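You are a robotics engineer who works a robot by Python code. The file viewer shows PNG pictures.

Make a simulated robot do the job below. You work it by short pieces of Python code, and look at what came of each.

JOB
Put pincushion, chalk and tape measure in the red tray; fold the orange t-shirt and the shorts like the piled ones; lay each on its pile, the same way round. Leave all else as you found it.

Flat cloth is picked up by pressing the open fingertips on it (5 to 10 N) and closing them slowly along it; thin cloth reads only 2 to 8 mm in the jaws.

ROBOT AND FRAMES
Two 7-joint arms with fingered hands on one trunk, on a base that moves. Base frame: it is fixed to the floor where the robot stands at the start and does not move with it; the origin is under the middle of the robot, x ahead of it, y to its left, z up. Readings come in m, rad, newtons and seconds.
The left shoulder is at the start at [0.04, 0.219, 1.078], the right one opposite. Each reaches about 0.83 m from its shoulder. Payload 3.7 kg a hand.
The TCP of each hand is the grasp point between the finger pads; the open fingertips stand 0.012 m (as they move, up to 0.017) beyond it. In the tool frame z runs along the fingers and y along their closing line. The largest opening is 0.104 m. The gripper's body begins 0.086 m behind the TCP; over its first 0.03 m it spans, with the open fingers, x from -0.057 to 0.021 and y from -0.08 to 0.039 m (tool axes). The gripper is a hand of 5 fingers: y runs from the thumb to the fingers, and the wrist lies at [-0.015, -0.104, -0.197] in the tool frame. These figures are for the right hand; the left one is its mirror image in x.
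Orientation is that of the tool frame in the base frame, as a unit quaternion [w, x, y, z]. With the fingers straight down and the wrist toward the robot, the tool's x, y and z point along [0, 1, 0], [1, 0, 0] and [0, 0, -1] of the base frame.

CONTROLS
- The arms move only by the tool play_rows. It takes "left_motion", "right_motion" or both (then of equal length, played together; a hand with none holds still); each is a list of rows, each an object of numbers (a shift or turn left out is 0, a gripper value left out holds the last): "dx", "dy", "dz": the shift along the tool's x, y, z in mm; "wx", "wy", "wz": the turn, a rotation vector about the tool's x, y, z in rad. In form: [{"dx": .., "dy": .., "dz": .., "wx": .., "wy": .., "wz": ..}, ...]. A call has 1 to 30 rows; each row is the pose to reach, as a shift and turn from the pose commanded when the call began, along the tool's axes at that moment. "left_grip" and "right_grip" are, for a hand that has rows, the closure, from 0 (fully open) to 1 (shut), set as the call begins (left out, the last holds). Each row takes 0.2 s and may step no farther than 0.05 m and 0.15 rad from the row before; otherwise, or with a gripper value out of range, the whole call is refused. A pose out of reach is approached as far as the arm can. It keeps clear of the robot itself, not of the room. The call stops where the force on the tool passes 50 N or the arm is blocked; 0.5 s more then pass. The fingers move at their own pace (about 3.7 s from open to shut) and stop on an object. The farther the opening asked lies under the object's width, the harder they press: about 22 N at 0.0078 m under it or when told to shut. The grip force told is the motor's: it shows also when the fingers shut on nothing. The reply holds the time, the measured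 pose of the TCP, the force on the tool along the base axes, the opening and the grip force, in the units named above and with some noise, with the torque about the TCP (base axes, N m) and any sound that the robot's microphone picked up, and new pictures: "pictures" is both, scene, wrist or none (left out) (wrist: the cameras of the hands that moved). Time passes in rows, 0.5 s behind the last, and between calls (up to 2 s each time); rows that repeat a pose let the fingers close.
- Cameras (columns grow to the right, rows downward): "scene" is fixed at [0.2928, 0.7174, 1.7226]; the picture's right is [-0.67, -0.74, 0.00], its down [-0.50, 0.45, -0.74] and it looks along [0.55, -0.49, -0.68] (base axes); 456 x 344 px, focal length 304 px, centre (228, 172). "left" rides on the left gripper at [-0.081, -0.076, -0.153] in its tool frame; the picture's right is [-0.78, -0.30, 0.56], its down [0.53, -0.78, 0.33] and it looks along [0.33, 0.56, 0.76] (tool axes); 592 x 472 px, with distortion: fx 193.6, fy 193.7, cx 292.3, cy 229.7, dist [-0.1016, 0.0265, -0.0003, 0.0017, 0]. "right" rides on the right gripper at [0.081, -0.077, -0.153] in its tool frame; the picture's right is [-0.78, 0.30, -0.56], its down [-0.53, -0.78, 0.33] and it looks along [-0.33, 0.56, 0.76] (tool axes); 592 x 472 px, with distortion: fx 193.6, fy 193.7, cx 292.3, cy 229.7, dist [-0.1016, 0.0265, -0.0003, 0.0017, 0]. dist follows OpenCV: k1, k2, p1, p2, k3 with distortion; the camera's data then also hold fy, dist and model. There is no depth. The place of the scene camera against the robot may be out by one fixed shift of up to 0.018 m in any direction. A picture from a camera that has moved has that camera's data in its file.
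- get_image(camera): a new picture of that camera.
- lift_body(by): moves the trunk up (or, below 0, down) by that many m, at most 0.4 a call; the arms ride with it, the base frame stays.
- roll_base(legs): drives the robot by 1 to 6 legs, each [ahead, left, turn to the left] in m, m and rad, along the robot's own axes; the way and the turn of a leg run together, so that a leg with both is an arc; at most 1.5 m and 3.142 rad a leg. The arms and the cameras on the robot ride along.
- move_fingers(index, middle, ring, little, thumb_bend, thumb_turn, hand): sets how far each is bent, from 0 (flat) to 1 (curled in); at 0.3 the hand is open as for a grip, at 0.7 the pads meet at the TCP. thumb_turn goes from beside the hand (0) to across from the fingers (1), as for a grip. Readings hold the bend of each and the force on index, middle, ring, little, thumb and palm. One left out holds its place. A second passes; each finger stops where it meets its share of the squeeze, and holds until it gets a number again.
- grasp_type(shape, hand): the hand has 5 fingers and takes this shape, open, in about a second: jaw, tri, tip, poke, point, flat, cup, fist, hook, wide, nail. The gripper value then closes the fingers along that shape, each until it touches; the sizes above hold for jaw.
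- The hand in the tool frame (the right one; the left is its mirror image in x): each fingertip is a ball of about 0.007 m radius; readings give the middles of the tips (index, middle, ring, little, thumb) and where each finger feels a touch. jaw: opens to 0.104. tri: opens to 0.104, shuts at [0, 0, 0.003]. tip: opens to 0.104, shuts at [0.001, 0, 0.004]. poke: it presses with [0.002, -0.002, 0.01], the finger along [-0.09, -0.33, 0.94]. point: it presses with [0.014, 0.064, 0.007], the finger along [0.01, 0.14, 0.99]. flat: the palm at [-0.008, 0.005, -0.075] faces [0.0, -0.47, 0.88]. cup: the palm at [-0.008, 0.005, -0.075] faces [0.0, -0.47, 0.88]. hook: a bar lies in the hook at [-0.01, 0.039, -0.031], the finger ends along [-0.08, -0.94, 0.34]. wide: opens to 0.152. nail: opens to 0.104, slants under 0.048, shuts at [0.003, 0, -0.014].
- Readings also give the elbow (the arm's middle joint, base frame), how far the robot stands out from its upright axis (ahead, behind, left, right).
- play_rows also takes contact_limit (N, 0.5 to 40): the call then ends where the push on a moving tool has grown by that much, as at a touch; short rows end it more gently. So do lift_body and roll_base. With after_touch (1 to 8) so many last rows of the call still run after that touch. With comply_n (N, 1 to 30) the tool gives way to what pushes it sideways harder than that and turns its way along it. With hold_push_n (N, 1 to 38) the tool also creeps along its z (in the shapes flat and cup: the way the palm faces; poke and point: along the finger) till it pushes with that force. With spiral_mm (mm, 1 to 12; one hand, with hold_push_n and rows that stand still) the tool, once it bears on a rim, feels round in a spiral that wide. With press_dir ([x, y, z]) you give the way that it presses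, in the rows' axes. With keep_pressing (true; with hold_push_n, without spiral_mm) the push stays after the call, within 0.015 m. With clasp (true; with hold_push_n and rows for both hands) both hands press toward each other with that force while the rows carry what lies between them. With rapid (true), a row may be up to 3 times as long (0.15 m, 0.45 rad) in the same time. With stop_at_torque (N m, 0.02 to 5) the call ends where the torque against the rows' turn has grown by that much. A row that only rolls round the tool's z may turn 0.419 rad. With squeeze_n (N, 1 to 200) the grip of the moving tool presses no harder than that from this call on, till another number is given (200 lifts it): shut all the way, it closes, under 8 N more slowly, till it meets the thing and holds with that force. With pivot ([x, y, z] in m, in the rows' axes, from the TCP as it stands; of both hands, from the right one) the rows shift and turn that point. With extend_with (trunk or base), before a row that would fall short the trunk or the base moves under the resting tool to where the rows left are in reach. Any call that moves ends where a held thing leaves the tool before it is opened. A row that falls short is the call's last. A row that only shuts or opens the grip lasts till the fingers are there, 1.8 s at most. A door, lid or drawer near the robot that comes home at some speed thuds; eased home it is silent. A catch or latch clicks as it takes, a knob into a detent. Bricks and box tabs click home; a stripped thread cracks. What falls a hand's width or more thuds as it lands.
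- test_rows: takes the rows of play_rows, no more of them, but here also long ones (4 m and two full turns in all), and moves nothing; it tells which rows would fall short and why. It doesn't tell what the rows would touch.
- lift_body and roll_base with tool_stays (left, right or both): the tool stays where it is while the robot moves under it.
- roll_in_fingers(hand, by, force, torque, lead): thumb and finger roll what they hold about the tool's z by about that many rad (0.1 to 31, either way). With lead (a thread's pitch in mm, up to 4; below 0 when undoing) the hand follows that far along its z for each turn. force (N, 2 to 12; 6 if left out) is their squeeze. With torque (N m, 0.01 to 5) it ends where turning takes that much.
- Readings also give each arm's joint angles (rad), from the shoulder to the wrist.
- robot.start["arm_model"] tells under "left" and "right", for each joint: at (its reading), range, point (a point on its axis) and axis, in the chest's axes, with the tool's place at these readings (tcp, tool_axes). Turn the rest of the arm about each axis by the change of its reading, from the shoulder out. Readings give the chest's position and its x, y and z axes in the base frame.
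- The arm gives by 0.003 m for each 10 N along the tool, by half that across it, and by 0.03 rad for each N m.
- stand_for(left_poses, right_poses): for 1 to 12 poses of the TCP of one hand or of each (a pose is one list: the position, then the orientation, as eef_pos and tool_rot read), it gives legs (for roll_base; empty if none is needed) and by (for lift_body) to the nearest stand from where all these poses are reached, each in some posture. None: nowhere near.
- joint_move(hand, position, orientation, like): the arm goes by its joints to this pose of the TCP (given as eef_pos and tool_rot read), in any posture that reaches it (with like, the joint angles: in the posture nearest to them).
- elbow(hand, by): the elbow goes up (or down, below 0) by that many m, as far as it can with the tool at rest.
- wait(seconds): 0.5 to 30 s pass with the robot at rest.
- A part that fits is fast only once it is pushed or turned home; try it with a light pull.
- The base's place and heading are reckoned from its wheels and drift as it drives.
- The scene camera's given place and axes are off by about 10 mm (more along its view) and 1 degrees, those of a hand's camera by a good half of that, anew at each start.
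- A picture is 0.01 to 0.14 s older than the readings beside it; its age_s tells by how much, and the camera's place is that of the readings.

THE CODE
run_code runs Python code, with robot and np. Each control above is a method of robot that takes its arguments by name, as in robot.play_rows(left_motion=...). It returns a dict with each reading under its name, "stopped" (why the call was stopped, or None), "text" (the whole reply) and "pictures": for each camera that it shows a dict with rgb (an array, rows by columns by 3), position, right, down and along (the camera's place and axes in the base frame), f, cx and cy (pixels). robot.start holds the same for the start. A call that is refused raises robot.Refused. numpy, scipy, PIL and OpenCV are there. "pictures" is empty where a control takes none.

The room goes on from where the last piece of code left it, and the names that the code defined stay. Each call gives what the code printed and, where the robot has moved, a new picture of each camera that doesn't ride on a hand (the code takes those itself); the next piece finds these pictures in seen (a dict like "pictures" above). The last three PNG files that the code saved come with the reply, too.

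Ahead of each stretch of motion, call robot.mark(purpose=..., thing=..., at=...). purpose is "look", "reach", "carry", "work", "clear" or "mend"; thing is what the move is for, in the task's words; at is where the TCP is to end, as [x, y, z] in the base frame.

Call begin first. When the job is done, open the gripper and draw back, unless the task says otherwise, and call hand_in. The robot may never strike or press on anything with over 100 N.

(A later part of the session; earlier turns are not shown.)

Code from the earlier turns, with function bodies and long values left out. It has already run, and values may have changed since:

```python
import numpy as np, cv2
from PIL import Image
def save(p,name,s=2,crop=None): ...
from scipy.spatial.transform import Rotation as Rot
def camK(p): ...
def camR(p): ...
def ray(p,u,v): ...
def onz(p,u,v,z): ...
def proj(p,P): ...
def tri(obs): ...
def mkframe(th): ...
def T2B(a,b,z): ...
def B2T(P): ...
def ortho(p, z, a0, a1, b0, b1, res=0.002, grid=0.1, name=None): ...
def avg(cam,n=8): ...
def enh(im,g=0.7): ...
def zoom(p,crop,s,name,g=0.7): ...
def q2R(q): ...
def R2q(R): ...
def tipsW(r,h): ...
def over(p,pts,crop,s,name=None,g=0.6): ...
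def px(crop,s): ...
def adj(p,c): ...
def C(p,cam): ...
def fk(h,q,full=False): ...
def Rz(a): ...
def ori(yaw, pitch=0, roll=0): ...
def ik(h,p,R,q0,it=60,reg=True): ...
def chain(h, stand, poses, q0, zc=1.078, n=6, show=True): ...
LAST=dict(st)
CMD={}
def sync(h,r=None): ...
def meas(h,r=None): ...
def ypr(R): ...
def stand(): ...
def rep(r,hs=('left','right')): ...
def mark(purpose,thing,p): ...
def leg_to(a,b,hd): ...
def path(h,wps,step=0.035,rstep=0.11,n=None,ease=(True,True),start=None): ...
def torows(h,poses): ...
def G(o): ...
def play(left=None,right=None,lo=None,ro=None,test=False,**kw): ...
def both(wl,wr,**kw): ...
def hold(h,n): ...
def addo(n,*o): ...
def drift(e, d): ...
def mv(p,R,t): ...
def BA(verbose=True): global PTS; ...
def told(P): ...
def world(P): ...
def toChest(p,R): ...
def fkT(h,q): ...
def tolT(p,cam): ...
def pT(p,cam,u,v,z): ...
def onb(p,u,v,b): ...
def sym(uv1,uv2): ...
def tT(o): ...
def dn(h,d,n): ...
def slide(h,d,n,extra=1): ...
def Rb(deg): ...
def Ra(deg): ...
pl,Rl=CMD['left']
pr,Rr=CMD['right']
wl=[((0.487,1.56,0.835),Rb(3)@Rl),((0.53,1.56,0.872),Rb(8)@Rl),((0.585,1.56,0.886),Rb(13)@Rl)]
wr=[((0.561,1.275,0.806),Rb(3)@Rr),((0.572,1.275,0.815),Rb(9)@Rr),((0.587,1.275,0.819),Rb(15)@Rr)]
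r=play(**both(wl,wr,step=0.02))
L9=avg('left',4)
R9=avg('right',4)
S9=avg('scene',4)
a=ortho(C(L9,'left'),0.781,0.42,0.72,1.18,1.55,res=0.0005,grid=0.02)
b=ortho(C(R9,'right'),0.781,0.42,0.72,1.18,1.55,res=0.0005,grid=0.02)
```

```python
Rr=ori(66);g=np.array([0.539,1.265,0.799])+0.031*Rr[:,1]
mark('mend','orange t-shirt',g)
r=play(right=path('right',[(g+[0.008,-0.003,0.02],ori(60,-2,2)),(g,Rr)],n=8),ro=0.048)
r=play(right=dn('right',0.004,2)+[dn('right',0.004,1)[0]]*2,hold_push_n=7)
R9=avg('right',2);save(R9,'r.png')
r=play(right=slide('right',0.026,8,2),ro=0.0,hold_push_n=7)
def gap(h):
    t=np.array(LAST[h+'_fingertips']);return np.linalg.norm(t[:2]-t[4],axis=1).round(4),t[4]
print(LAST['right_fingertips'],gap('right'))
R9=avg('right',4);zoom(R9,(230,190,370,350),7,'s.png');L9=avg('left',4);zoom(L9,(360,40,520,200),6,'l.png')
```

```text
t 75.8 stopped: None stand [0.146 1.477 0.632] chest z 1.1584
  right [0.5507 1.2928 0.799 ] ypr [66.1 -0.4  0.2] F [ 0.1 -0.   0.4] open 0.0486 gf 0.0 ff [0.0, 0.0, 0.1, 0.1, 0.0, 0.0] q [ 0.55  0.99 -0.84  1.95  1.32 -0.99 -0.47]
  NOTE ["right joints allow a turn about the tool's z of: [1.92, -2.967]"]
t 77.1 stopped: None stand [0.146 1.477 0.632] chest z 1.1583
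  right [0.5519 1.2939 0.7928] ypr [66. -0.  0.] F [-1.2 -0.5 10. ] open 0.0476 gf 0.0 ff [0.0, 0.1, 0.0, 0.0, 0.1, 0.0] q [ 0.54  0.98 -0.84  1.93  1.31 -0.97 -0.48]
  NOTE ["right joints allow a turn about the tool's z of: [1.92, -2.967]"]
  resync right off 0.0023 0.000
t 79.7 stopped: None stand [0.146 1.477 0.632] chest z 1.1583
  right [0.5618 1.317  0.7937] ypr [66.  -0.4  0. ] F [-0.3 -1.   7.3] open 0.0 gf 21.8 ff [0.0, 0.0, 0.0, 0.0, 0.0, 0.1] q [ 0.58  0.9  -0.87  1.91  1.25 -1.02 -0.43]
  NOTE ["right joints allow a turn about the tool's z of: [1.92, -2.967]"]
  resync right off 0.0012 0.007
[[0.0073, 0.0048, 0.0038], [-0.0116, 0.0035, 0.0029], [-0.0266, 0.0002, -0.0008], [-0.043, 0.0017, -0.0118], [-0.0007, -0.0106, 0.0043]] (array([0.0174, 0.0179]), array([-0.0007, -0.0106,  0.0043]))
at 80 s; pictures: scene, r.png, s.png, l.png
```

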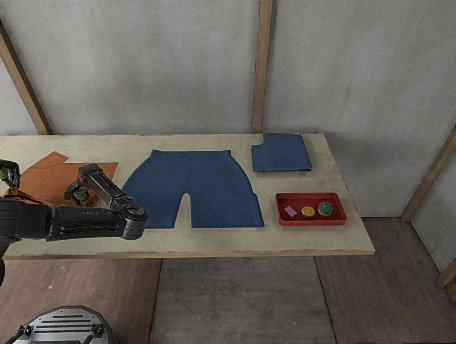

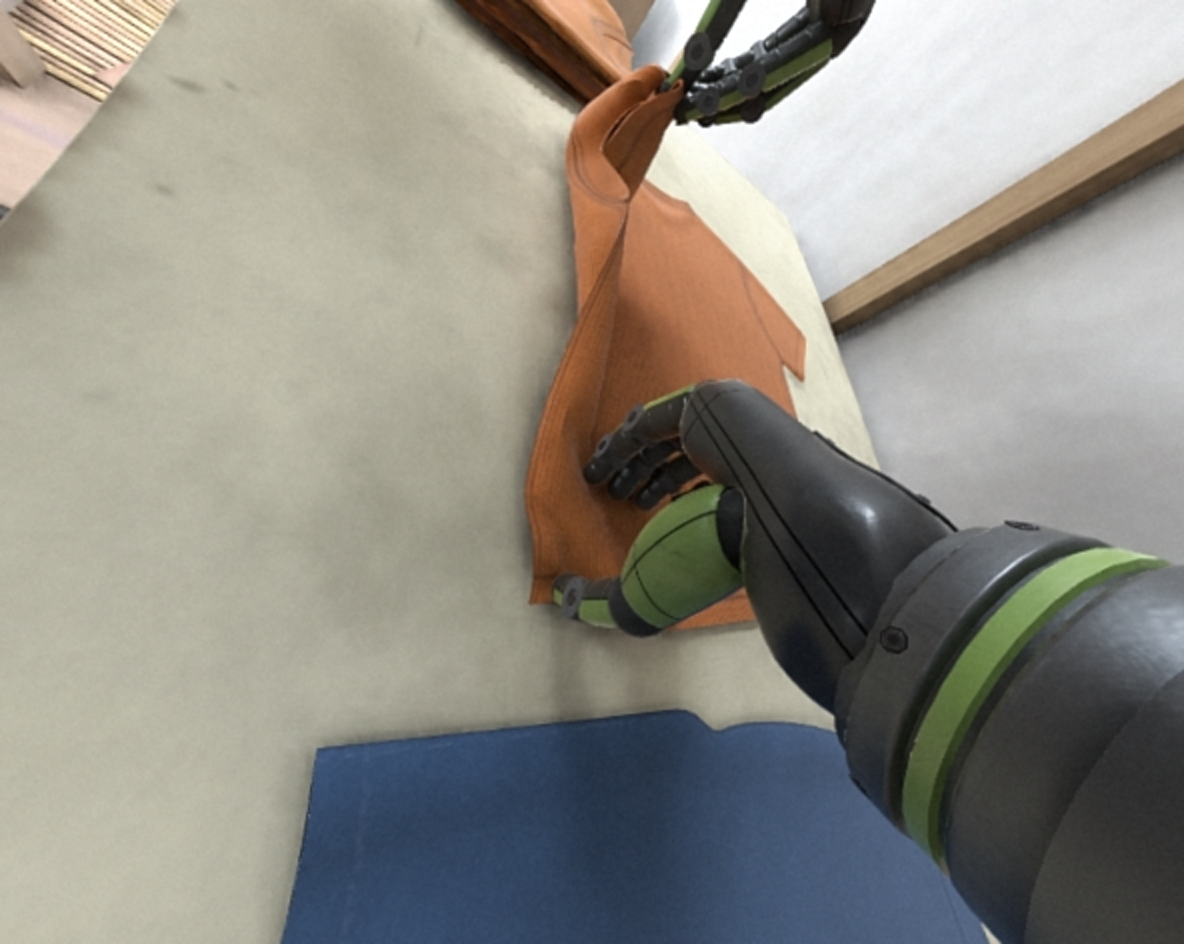

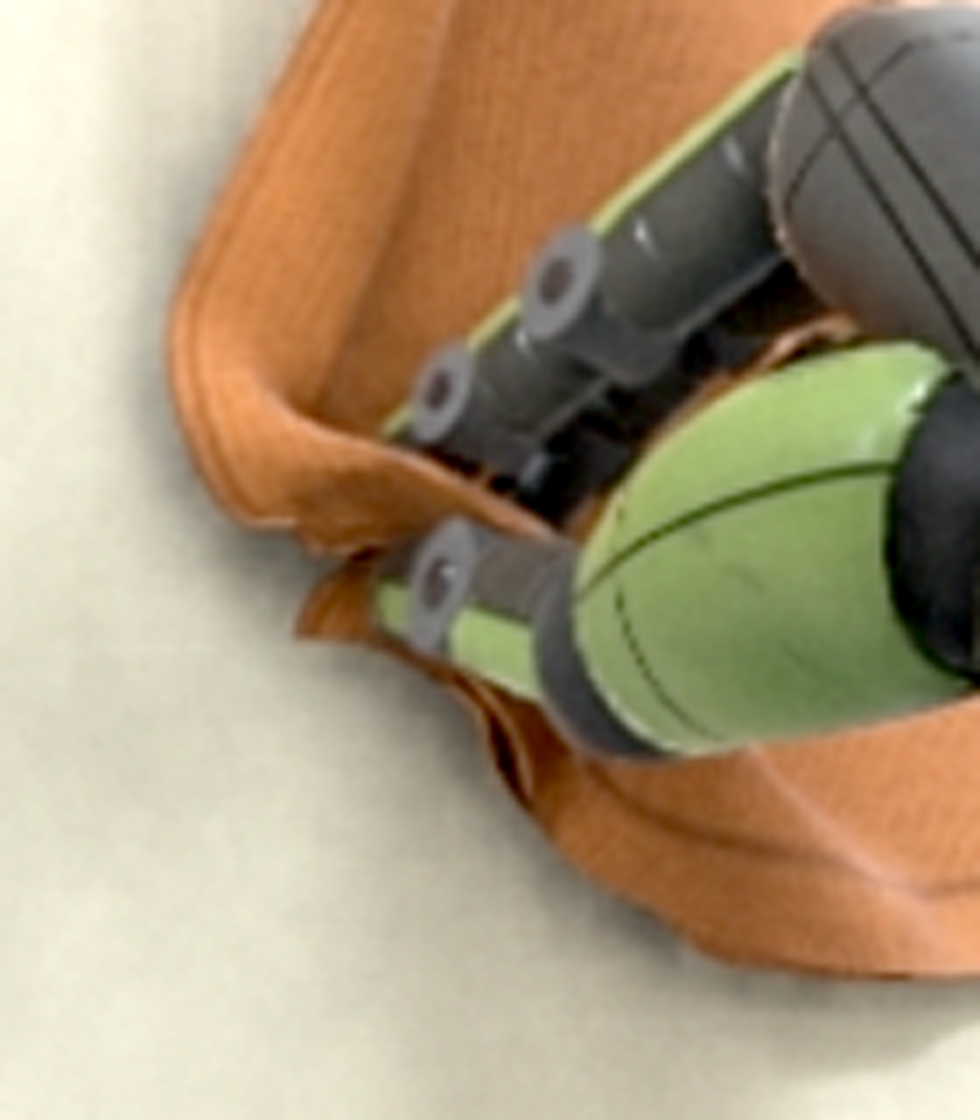

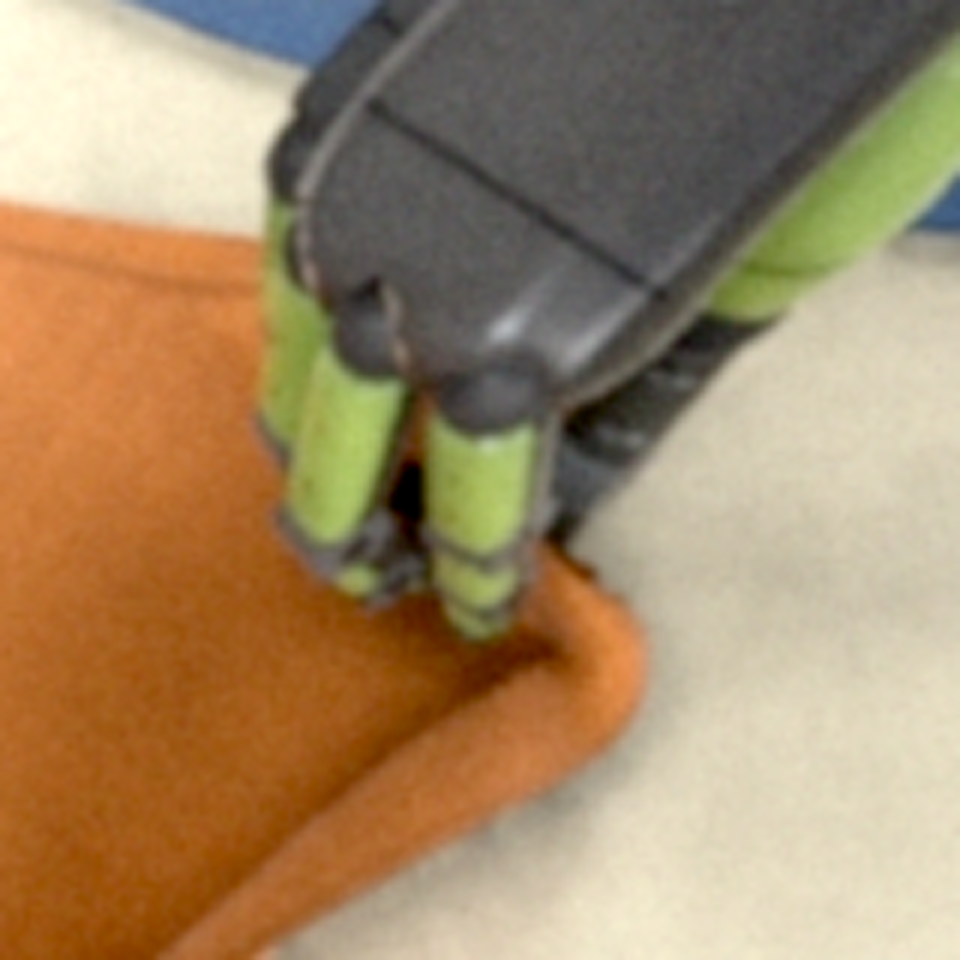

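```python
CMD['right']=(CMD['right'][0]-[0,0,0.003],CMD['right'][1]);Rr=CMD['right'][1];Rl=ori(-25)
mark('work','orange t-shirt',(0.69,1.56,0.81))
wl=[((0.63,1.56,0.875),Rb(17)@Rl),((0.668,1.56,0.848),Rb(21)@Rl),((0.69,1.56,0.815),Rb(24)@Rl)]
wr=[((0.568,1.314,0.812),Rb(10)@Rr),((0.585,1.312,0.822),Rb(24)@Rr),((0.606,1.31,0.82),Rb(38)@Rr)]
m=both(wl,wr,step=0.018,rstep=0.09);t=play(**m,test=True)
if 'short' not in t['text']:
    r=play(**m);print(gap('left'),gap('right'))
    L9=avg('left',4);R9=avg('right',4);save(L9,'l.png');save(R9,'r.png');S9=avg('scene',4);zoom(S9,(0,135,160,250),7,'s.png',1)
```

```text
TEST every row is in reach
left fingertips at the last pose, as now bent (base frame): [[1.551, 0.692, 0.81], [1.566, 0.702, 0.808], [1.582, 0.71, 0.81], [1.599, 0.712, 0.818], [1.553, 0.706, 0.815]]
right fingertips at the last pose, as now bent (base frame): [[1.325, 0.577, 0.821], [1.331, 0.563, 0.81], [1.334, 0.547, 0.805], [1.345, 0.53, 0.805], [1.316, 0.565, 0.82]]
t 82.6 stopped: None stand [0.146 1.477 0.632] chest z 1.1582
  left [0.6896 1.5612 0.8145] ypr [-27.1 -21.8 -10.8] F [ 0.1 -0.1  0. ] open 0.0 gf 22.0 ff [0.1, 0.0, 0.1, 0.0, 0.1, 0.0] q [ 1.01  0.33 -0.97  1.21  1.03 -1.4   0.28]
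  right [0.6057 1.3099 0.8193] ypr [ 70.9 -14.9  35.8] F [ 0.3  0.4 -0.7] open 0.0 gf 22.1 ff [0.1, 0.1, 0.0, 0.0, 0.0, 0.1] q [ 0.96  0.53 -0.93  1.08  1.65 -1.64 -0.54]
  NOTE ["left joints allow a turn about the tool's z of: [0.873, -1.745]", "right joints allow a turn about the tool's z of: [2.967, -0.524]"]
(array([0.0153, 0.015 ]), array([-0.0001, -0.0082,  0.0043])) (array([0.0163, 0.0182]), array([ 0.0002, -0.0103,  0.0038]))
at 83 s; pictures: scene, l.png, r.png, s.png
```

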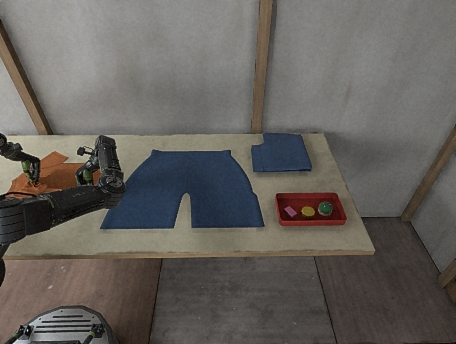

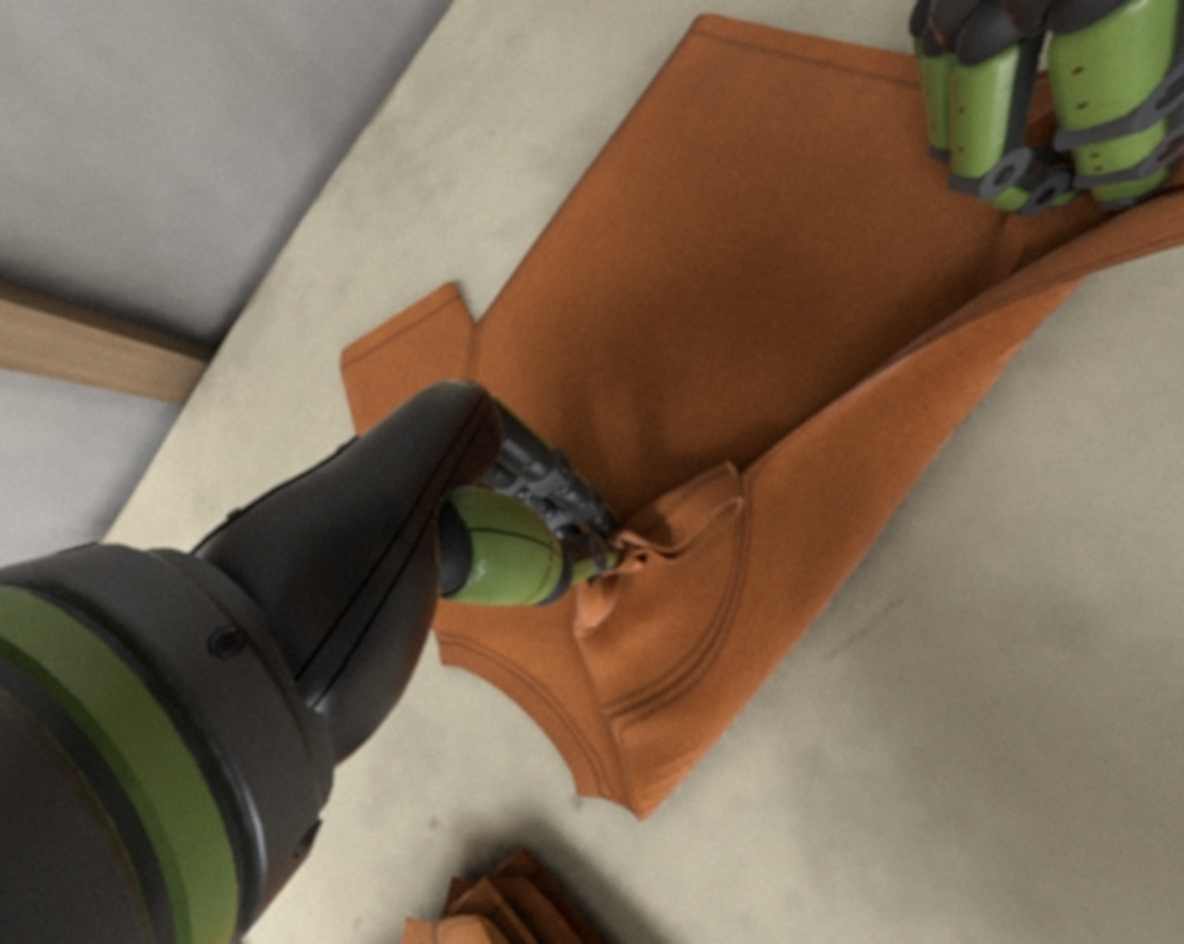

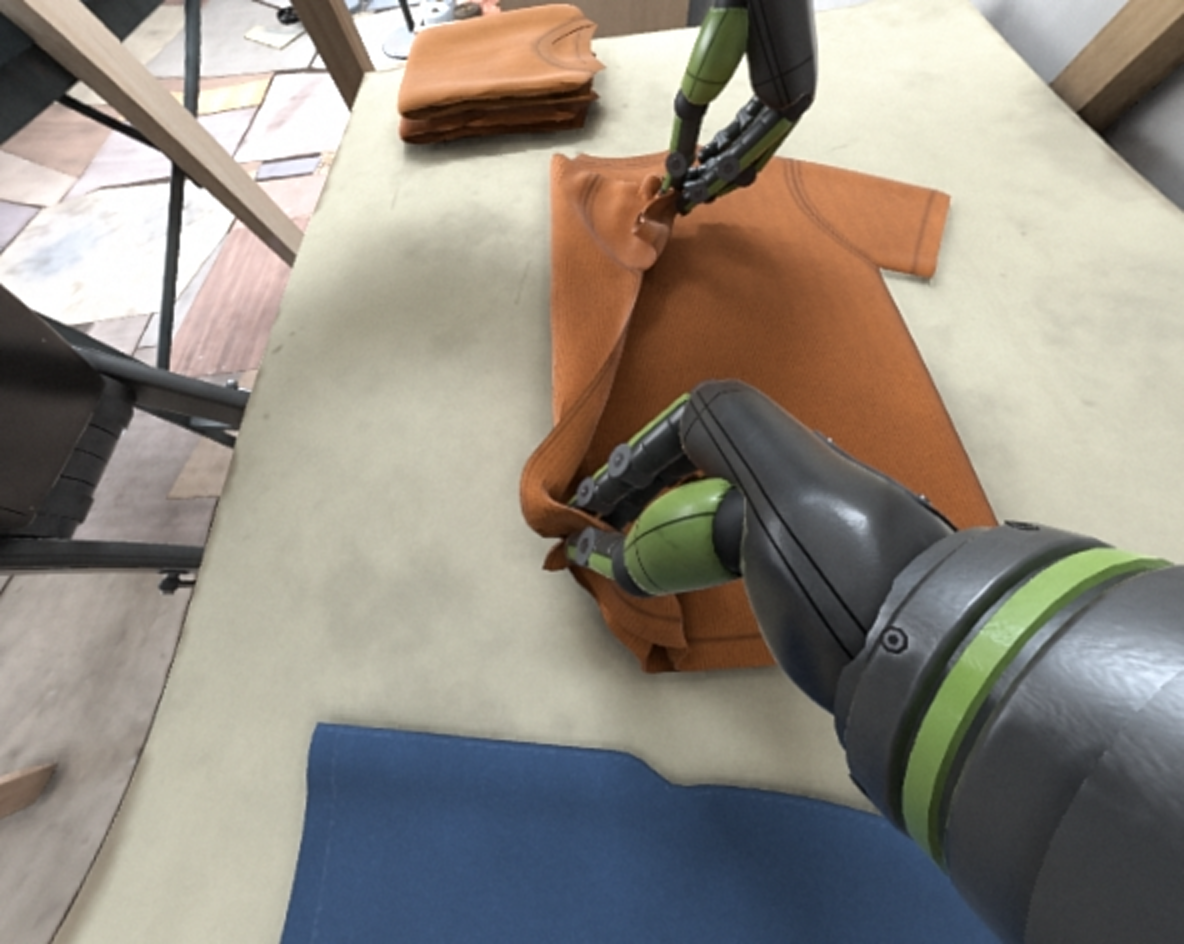

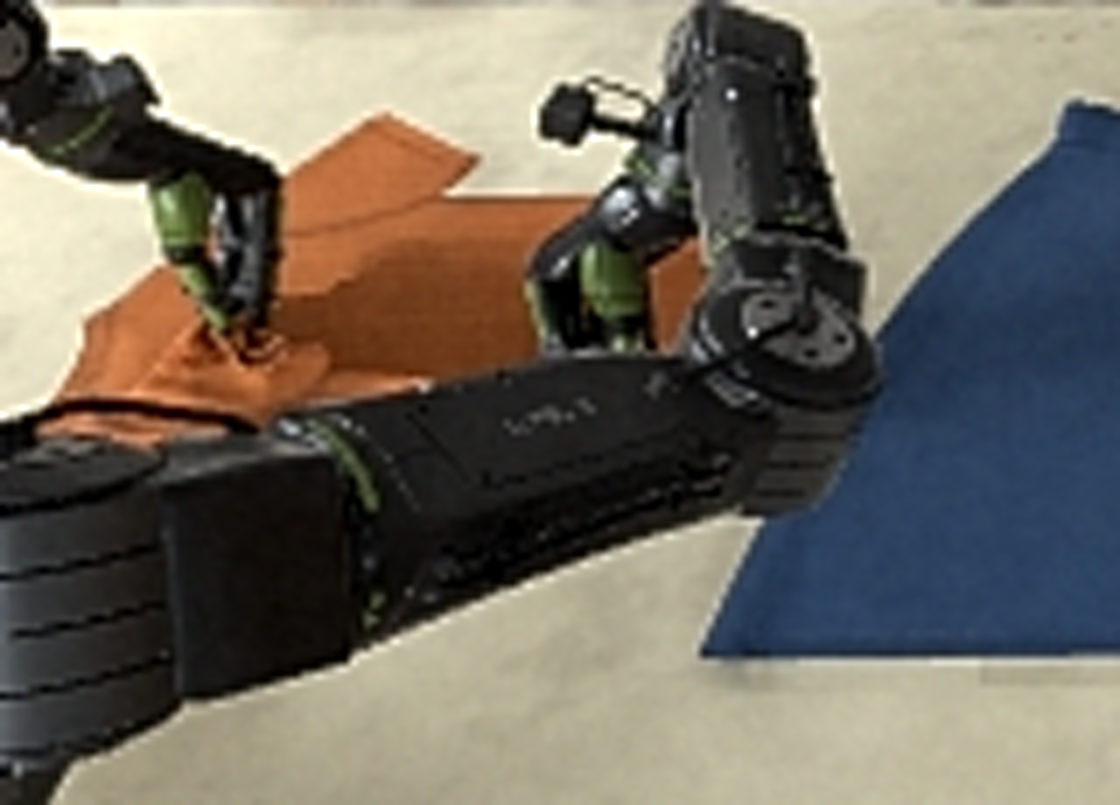

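```python
def two(z=0.783,box=(0.45,1.0,1.18,1.78),res=0.0008,name='s.png',grid=0.05,L=None,R=None):
    a=ortho(C(L or L9,'left'),z,*box,res=res,grid=grid);b=ortho(C(R or R9,'right'),z,*box,res=res,grid=grid)
    Image.fromarray(enh(np.hstack([a,b]),0.8)).save(name)
two();zoom(R9,(240,160,400,350),6,'r.png')
```

```text
at 83 s; pictures: s.png, r.png
```

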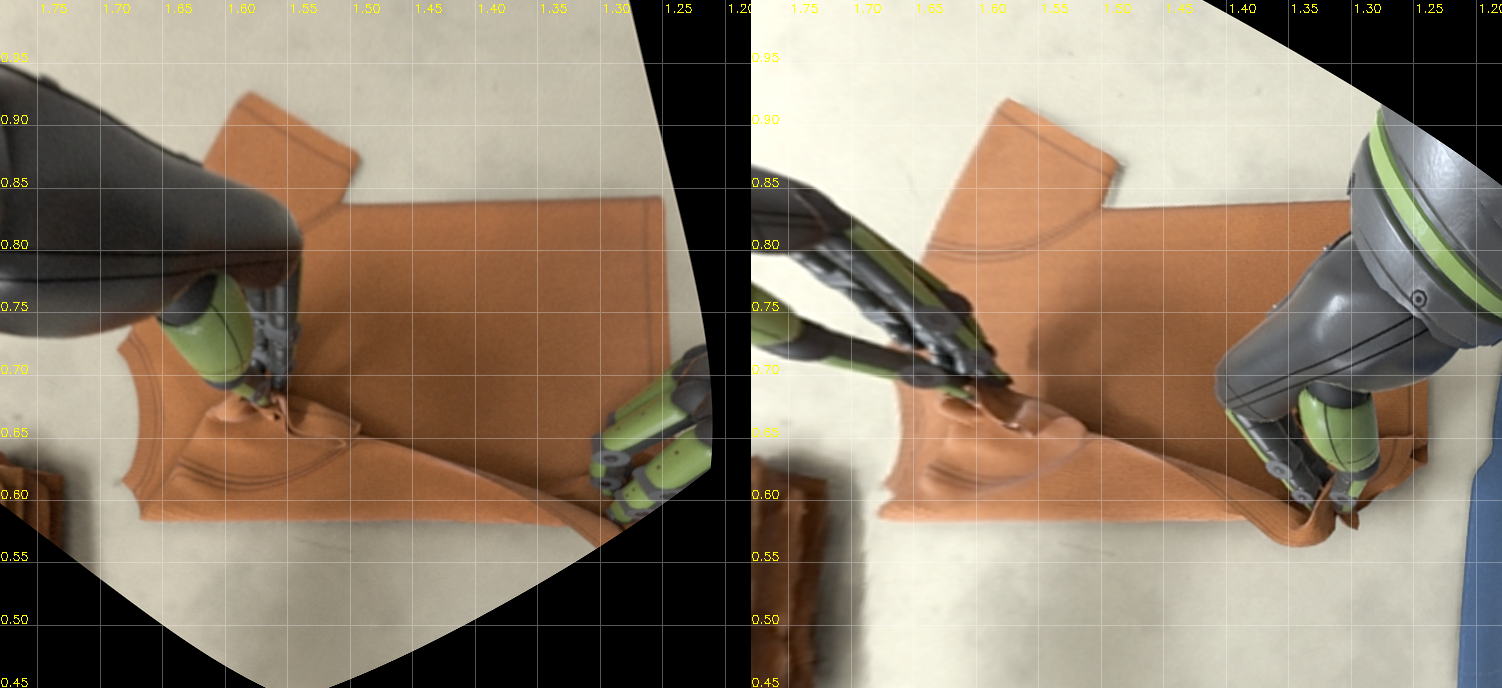

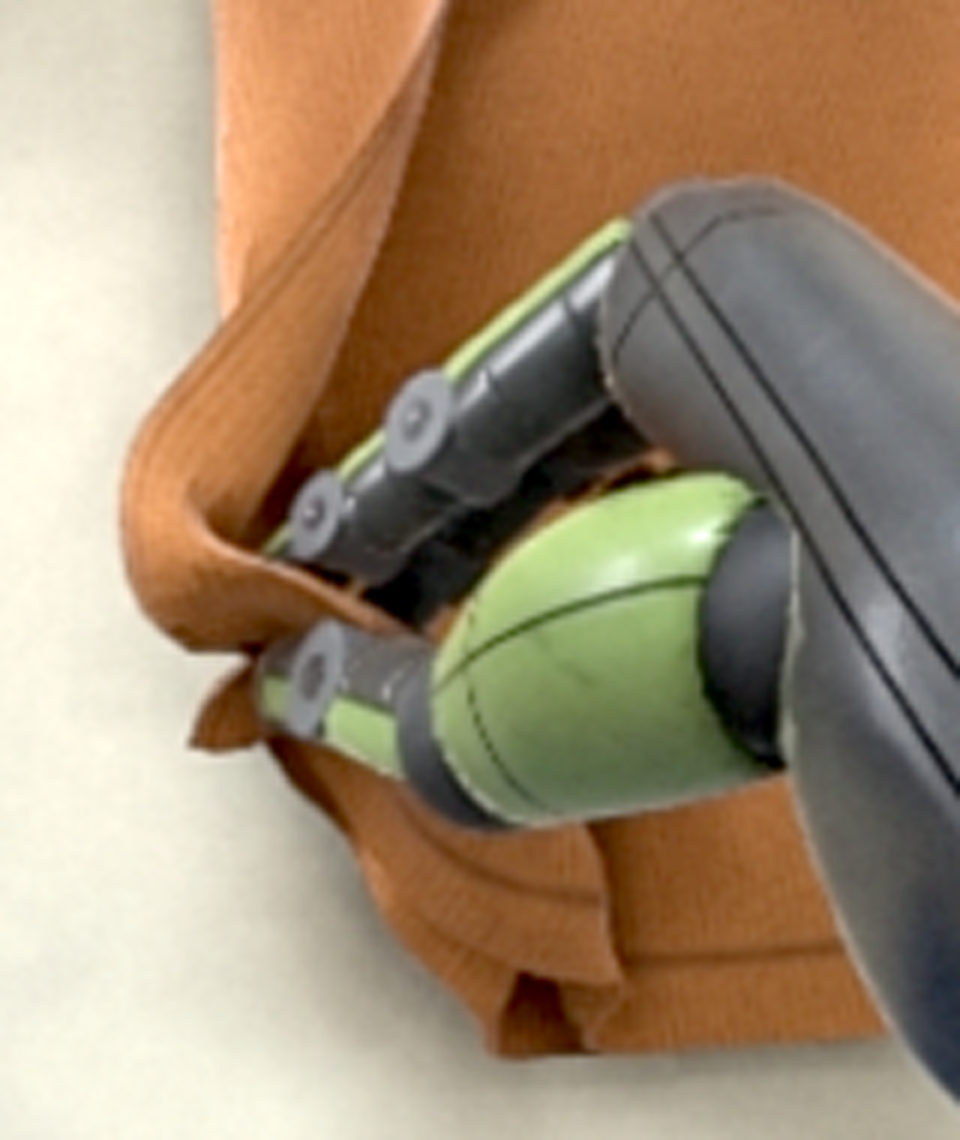

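```python
mark('work','orange t-shirt',(0.628,1.303,0.806))
wr=[((0.614,1.308,0.82),Rb(26)@ori(35)),((0.622,1.305,0.814),Rb(16)@ori(-5)),((0.628,1.303,0.806),Rb(10)@ori(-42))]
wl=[((0.688,1.561,0.806),None)]
m=both(wl,wr,rstep=0.13);t=play(**m,test=True)
if 'short' not in t['text']:
    r=play(**m);print(gap('left'),gap('right'))
    L9=avg('left',4);R9=avg('right',4);save(L9,'l.png');save(R9,'r.png');two()
```

```text
TEST every row is in reach
left fingertips at the last pose, as now bent (base frame): [[1.55, 0.694, 0.801], [1.565, 0.704, 0.799], [1.581, 0.712, 0.802], [1.598, 0.714, 0.81], [1.552, 0.708, 0.806]]
right fingertips at the last pose, as now bent (base frame): [[1.346, 0.547, 0.801], [1.327, 0.544, 0.803], [1.312, 0.545, 0.809], [1.298, 0.54, 0.823], [1.337, 0.56, 0.804]]
t 86.9 stopped: None stand [0.146 1.477 0.632] chest z 1.1592
  left [0.688  1.5617 0.8064] ypr [-27.1 -21.7 -10.8] F [ 0.4 -0.  -0.1] open 0.0 gf 21.7 ff [0.0, 0.0, 0.0, 0.1, 0.0, 0.1] q [ 1.    0.34 -1.    1.2   1.04 -1.38  0.28]
  right [0.6286 1.303  0.8058] ypr [-42.5  -7.6  -6.8] F [0.2 0.4 0.7] open 0.0 gf 22.0 ff [0.0, 0.0, 0.1, 0.0, 0.0, 0.1] q [ 0.86  0.51 -1.08  1.73  0.46 -1.91  1.59]
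  NOTE ["left joints allow a turn about the tool's z of: [0.873, -1.745]", "right joints allow a turn about the tool's z of: [1.571, -4.014]"]
(array([0.0153, 0.015 ]), array([-0.0001, -0.0082,  0.0043])) (array([0.0148, 0.0178]), array([-0.0036, -0.011 ,  0.0032]))
at 87 s; pictures: scene, l.png, r.png, s.png
```

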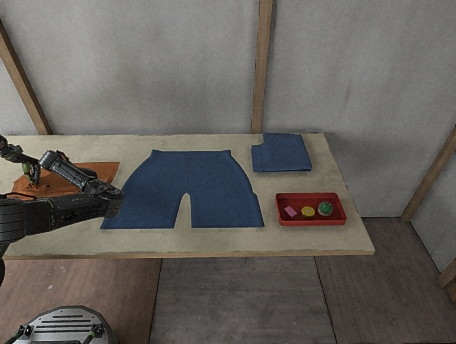

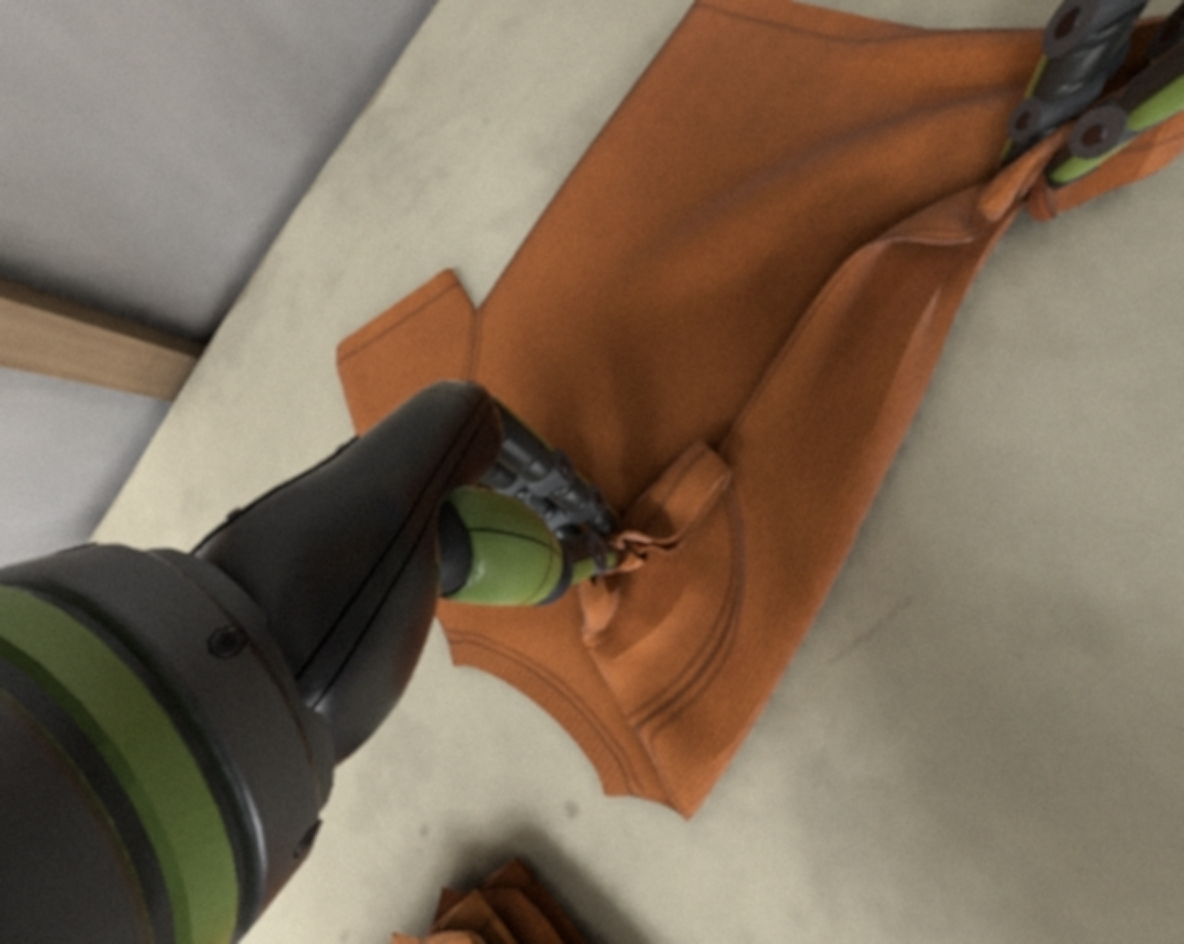

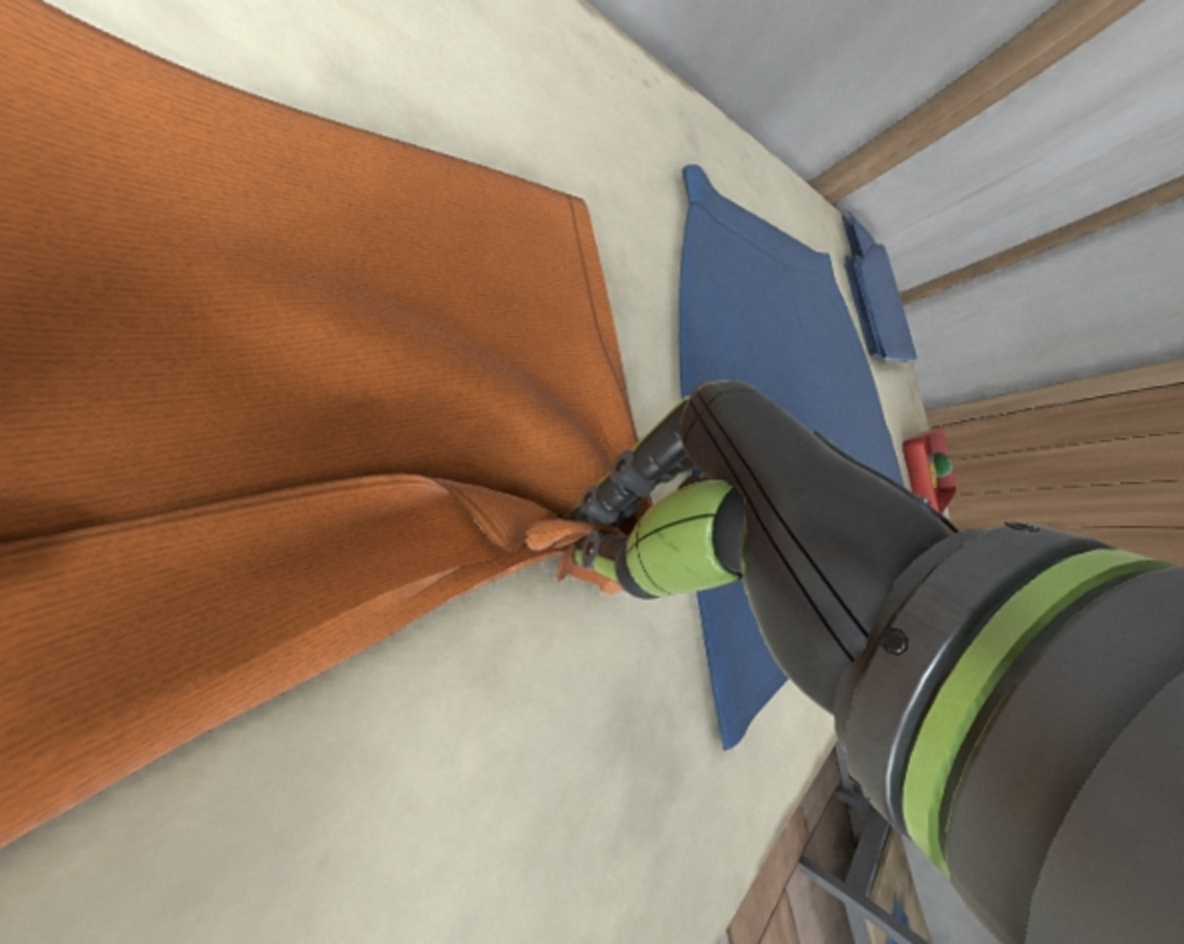

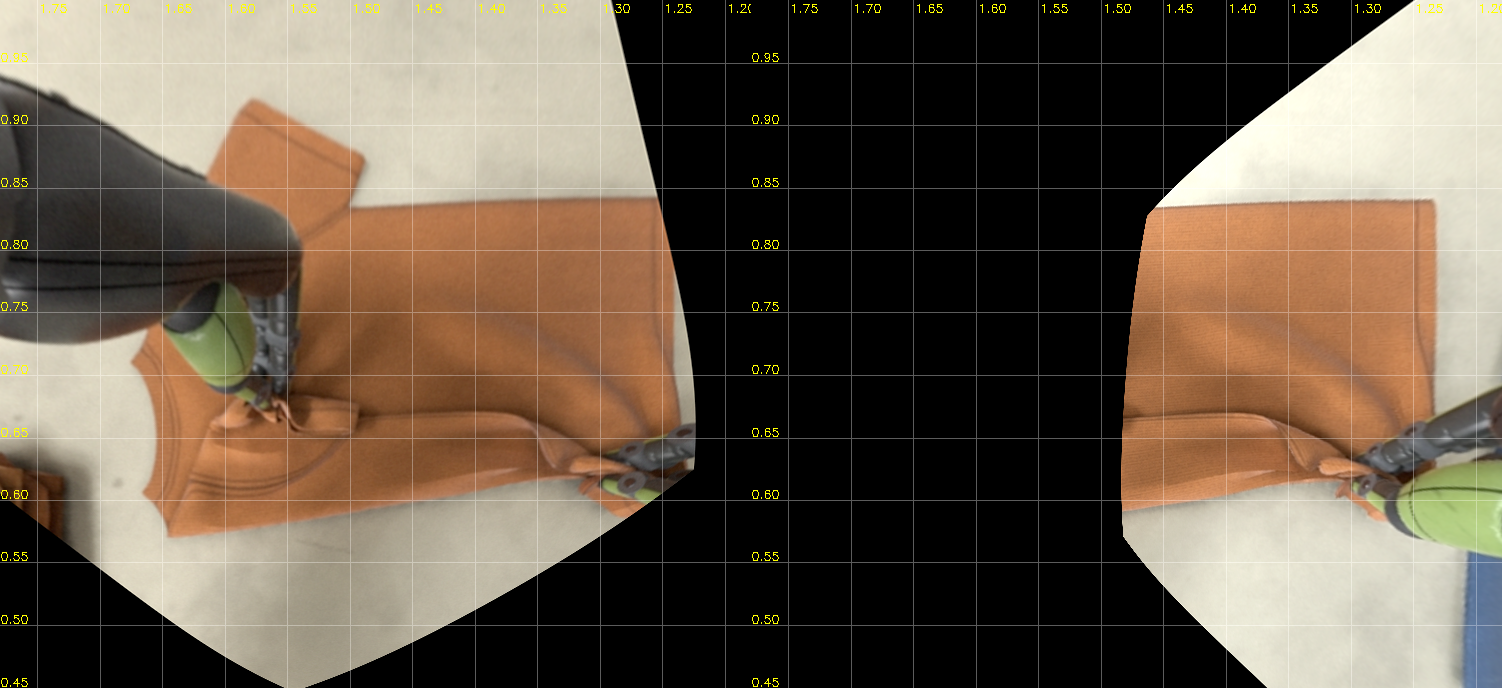

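```python
mark('work','orange t-shirt',(0.603,1.305,0.802))
r=play(right=path('right',[((0.603,1.305,0.802),Rb(8)@ori(-30))],n=4))
mark('clear','orange t-shirt',(0.70,1.60,0.93))
r=play(left=hold('left',1),right=hold('right',1),lo=0.032,ro=0.036)
wl=[((0.715,1.562,0.812),None),((0.735,1.58,0.86),Rb(12)@ori(-20)),((0.73,1.62,0.94),ori(-12))]
wr=[((0.622,1.292,0.815),None),((0.645,1.275,0.86),ori(-12)),((0.67,1.25,0.94),ori(12))]
r=play(**both(wl,wr,step=0.025),lo=0.046,ro=0.046)
L9=avg('left',4);R9=avg('right',4);save(L9,'l.png');save(R9,'r.png');two()
```

```text
t 88.1 stopped: None stand [0.146 1.477 0.632] chest z 1.1592
  right [0.6031 1.3047 0.8014] ypr [-30.1  -6.9  -3.7] F [0.6 0.3 0.6] open 0.0 gf 21.5 ff [0.1, 0.0, 0.0, 0.0, 0.0, 0.1] q [ 0.79  0.62 -1.1   1.92  0.44 -1.79  1.51]
  NOTE ["right joints allow a turn about the tool's z of: [1.571, -4.189]"]
t 89.3 stopped: None stand [0.146 1.477 0.632] chest z 1.1592
  left [0.688  1.5616 0.8065] ypr [-27.1 -21.7 -10.8] F [ 0.4  0.1 -0.1] open 0.0328 gf 0.1 ff [0.0, 0.1, 0.0, 0.0, 0.0, 0.0] q [ 1.    0.34 -1.    1.2   1.04 -1.38  0.28]
  right [0.603  1.3047 0.8011] ypr [-30.2  -7.   -3.8] F [ 0.1 -0.1  0. ] open 0.036 gf 0.1 ff [0.1, 0.0, 0.1, 0.0, 0.0, 0.0] q [ 0.79  0.62 -1.1   1.92  0.44 -1.79  1.51]
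  NOTE ["left joints allow a turn about the tool's z of: [0.873, -1.745]", "right joints allow a turn about the tool's z of: [1.571, -4.189]"]
t 92.0 stopped: None stand [0.146 1.477 0.632] chest z 1.1588
  left [0.7309 1.6206 0.9402] ypr [-11.9  -0.3  -0.1] F [ 0.6 -0.2 -0.1] open 0.0456 gf 0.1 ff [0.0, 0.1, 0.0, 0.0, 0.1, 0.1] q [ 1.09  0.56 -0.93  1.62  0.79 -1.41  0.6 ]
  right [0.6706 1.2498 0.9396] ypr [11.9  0.2  0.4] F [-0.1  0.3  0.1] open 0.0446 gf 0.0 ff [0.0, 0.0, 0.1, 0.1, 0.0, 0.0] q [ 1.04  0.95 -0.96  1.91  0.96 -1.29  0.65]
  NOTE ["left joints allow a turn about the tool's z of: [1.745, -2.269]", "right joints allow a turn about the tool's z of: [2.618, -3.142]"]
at 92 s; pictures: scene, l.png, r.png, s.png
```

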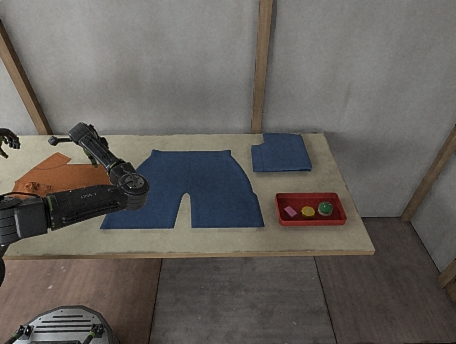

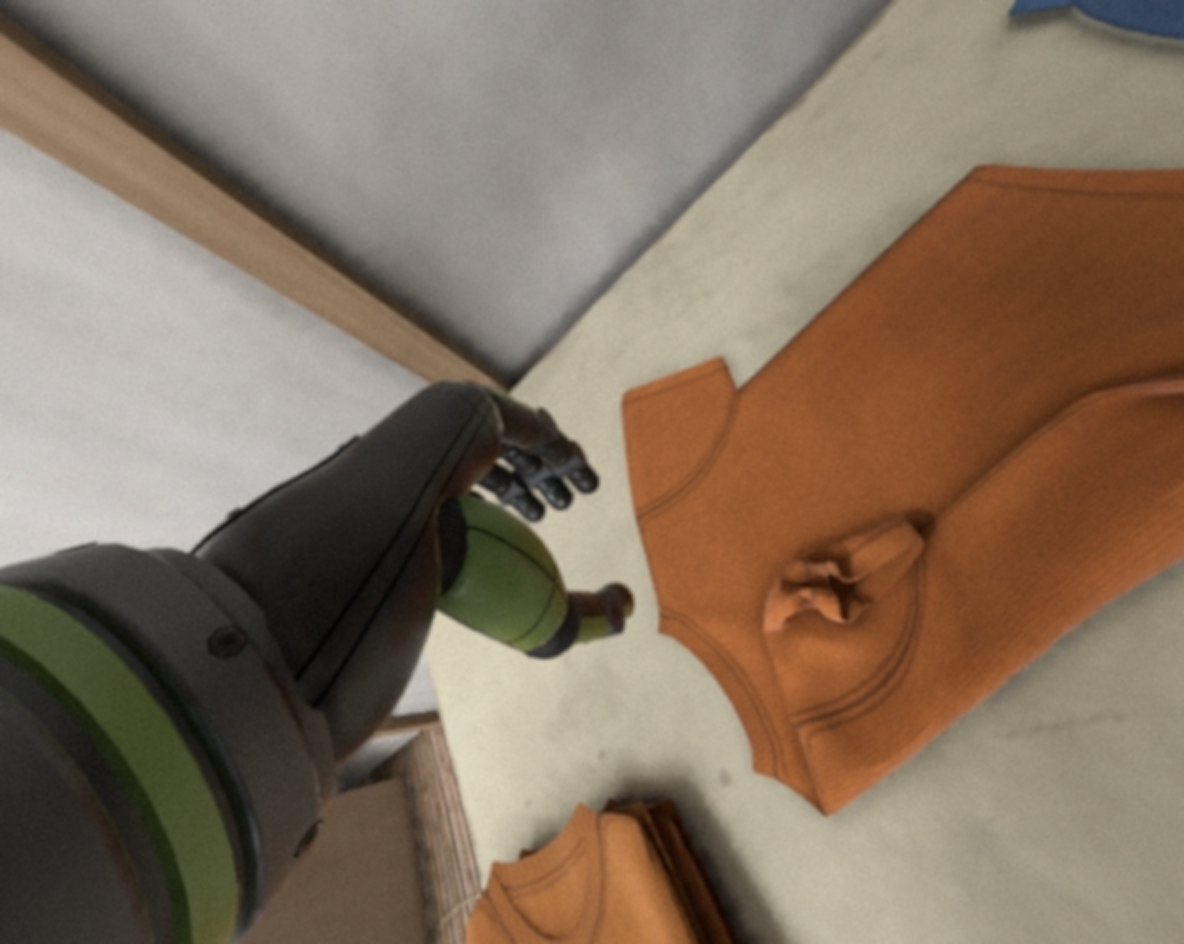

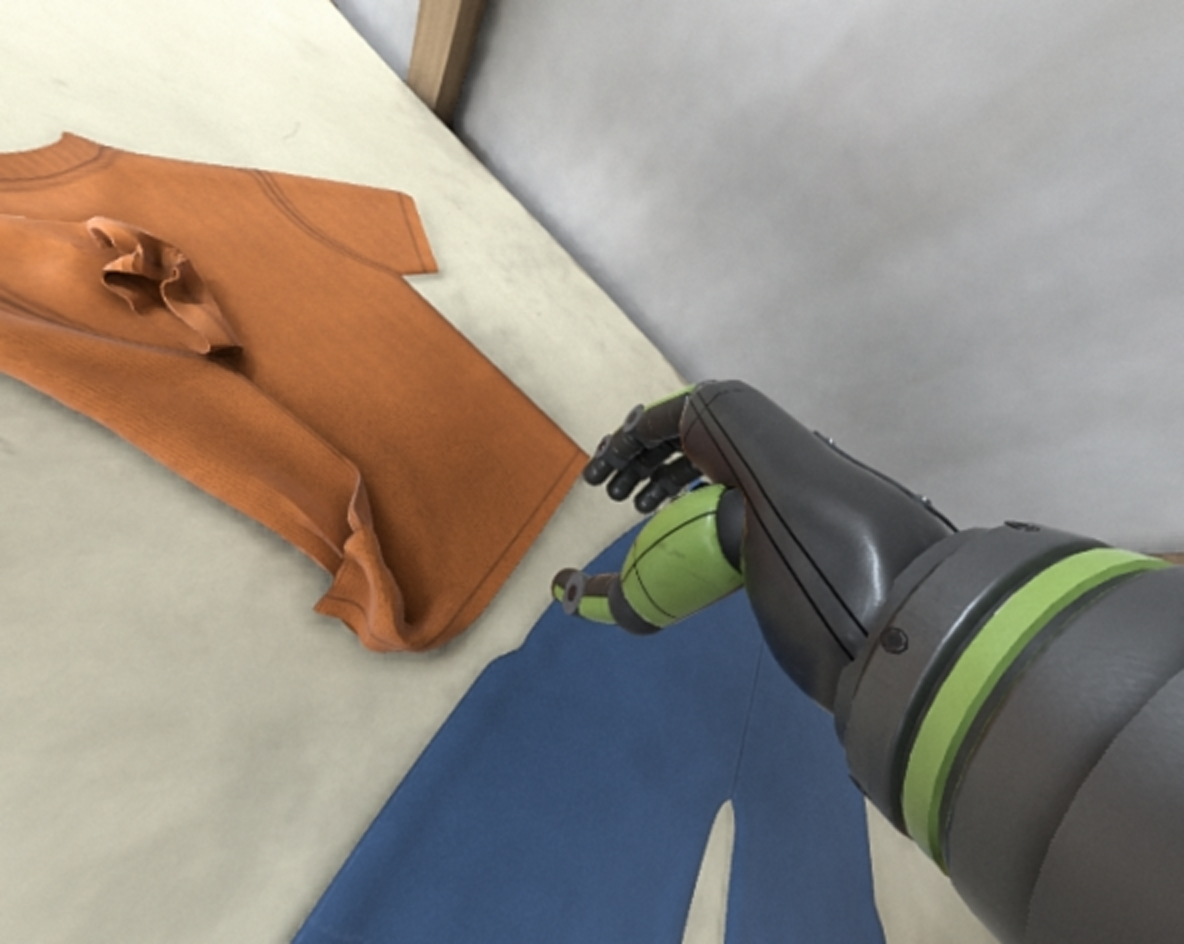

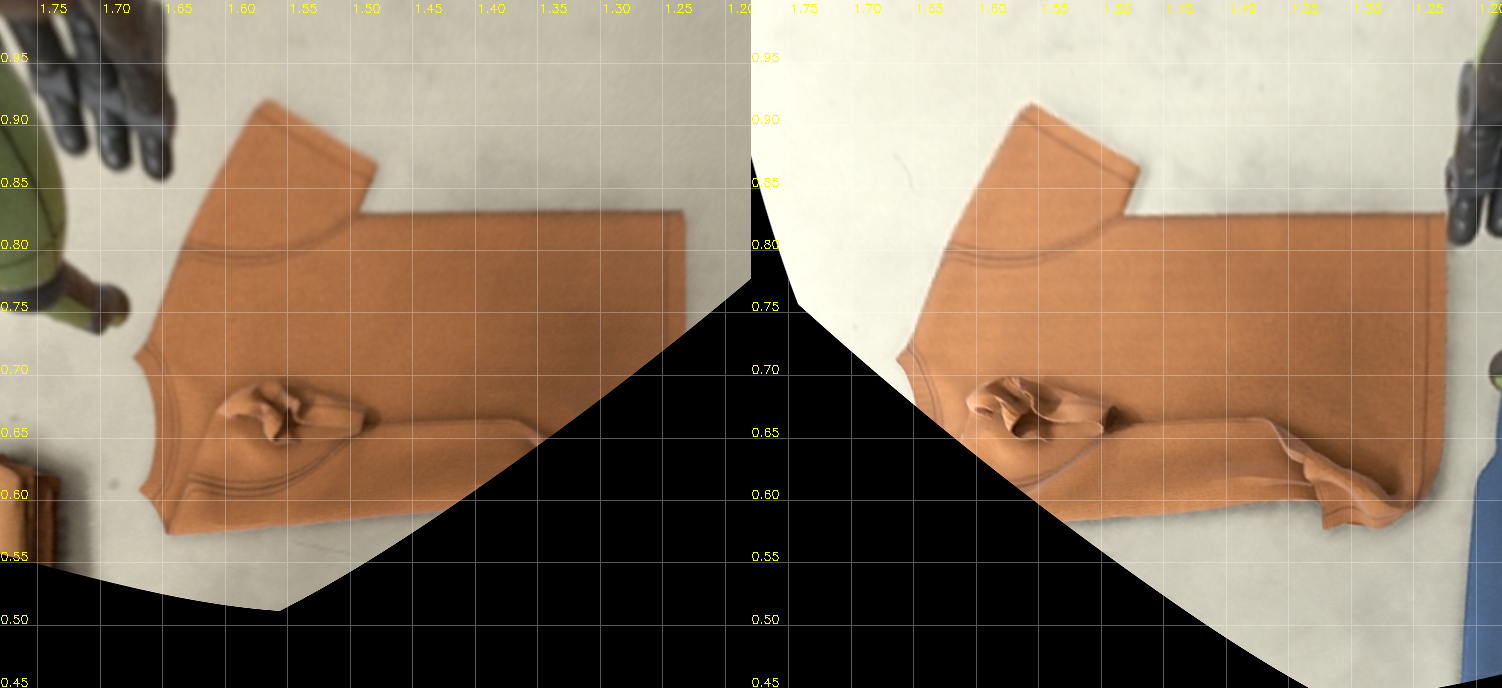

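```python
L9=avg('left',10);R9=avg('right',10)
zoom(R9,(130,205,240,340),9,'r.png',0.9)
a=over(R9,[],(20,85,140,200),7,g=0.9);b=over(L9,[],(365,235,485,350),7,g=0.9);Image.fromarray(np.hstack([a,b])).save('l.png')
two(z=0.80,box=(0.56,0.76,1.45,1.65),res=0.0003,grid=0.02)
```

```text
at 92 s; pictures: r.png, l.png, s.png
```

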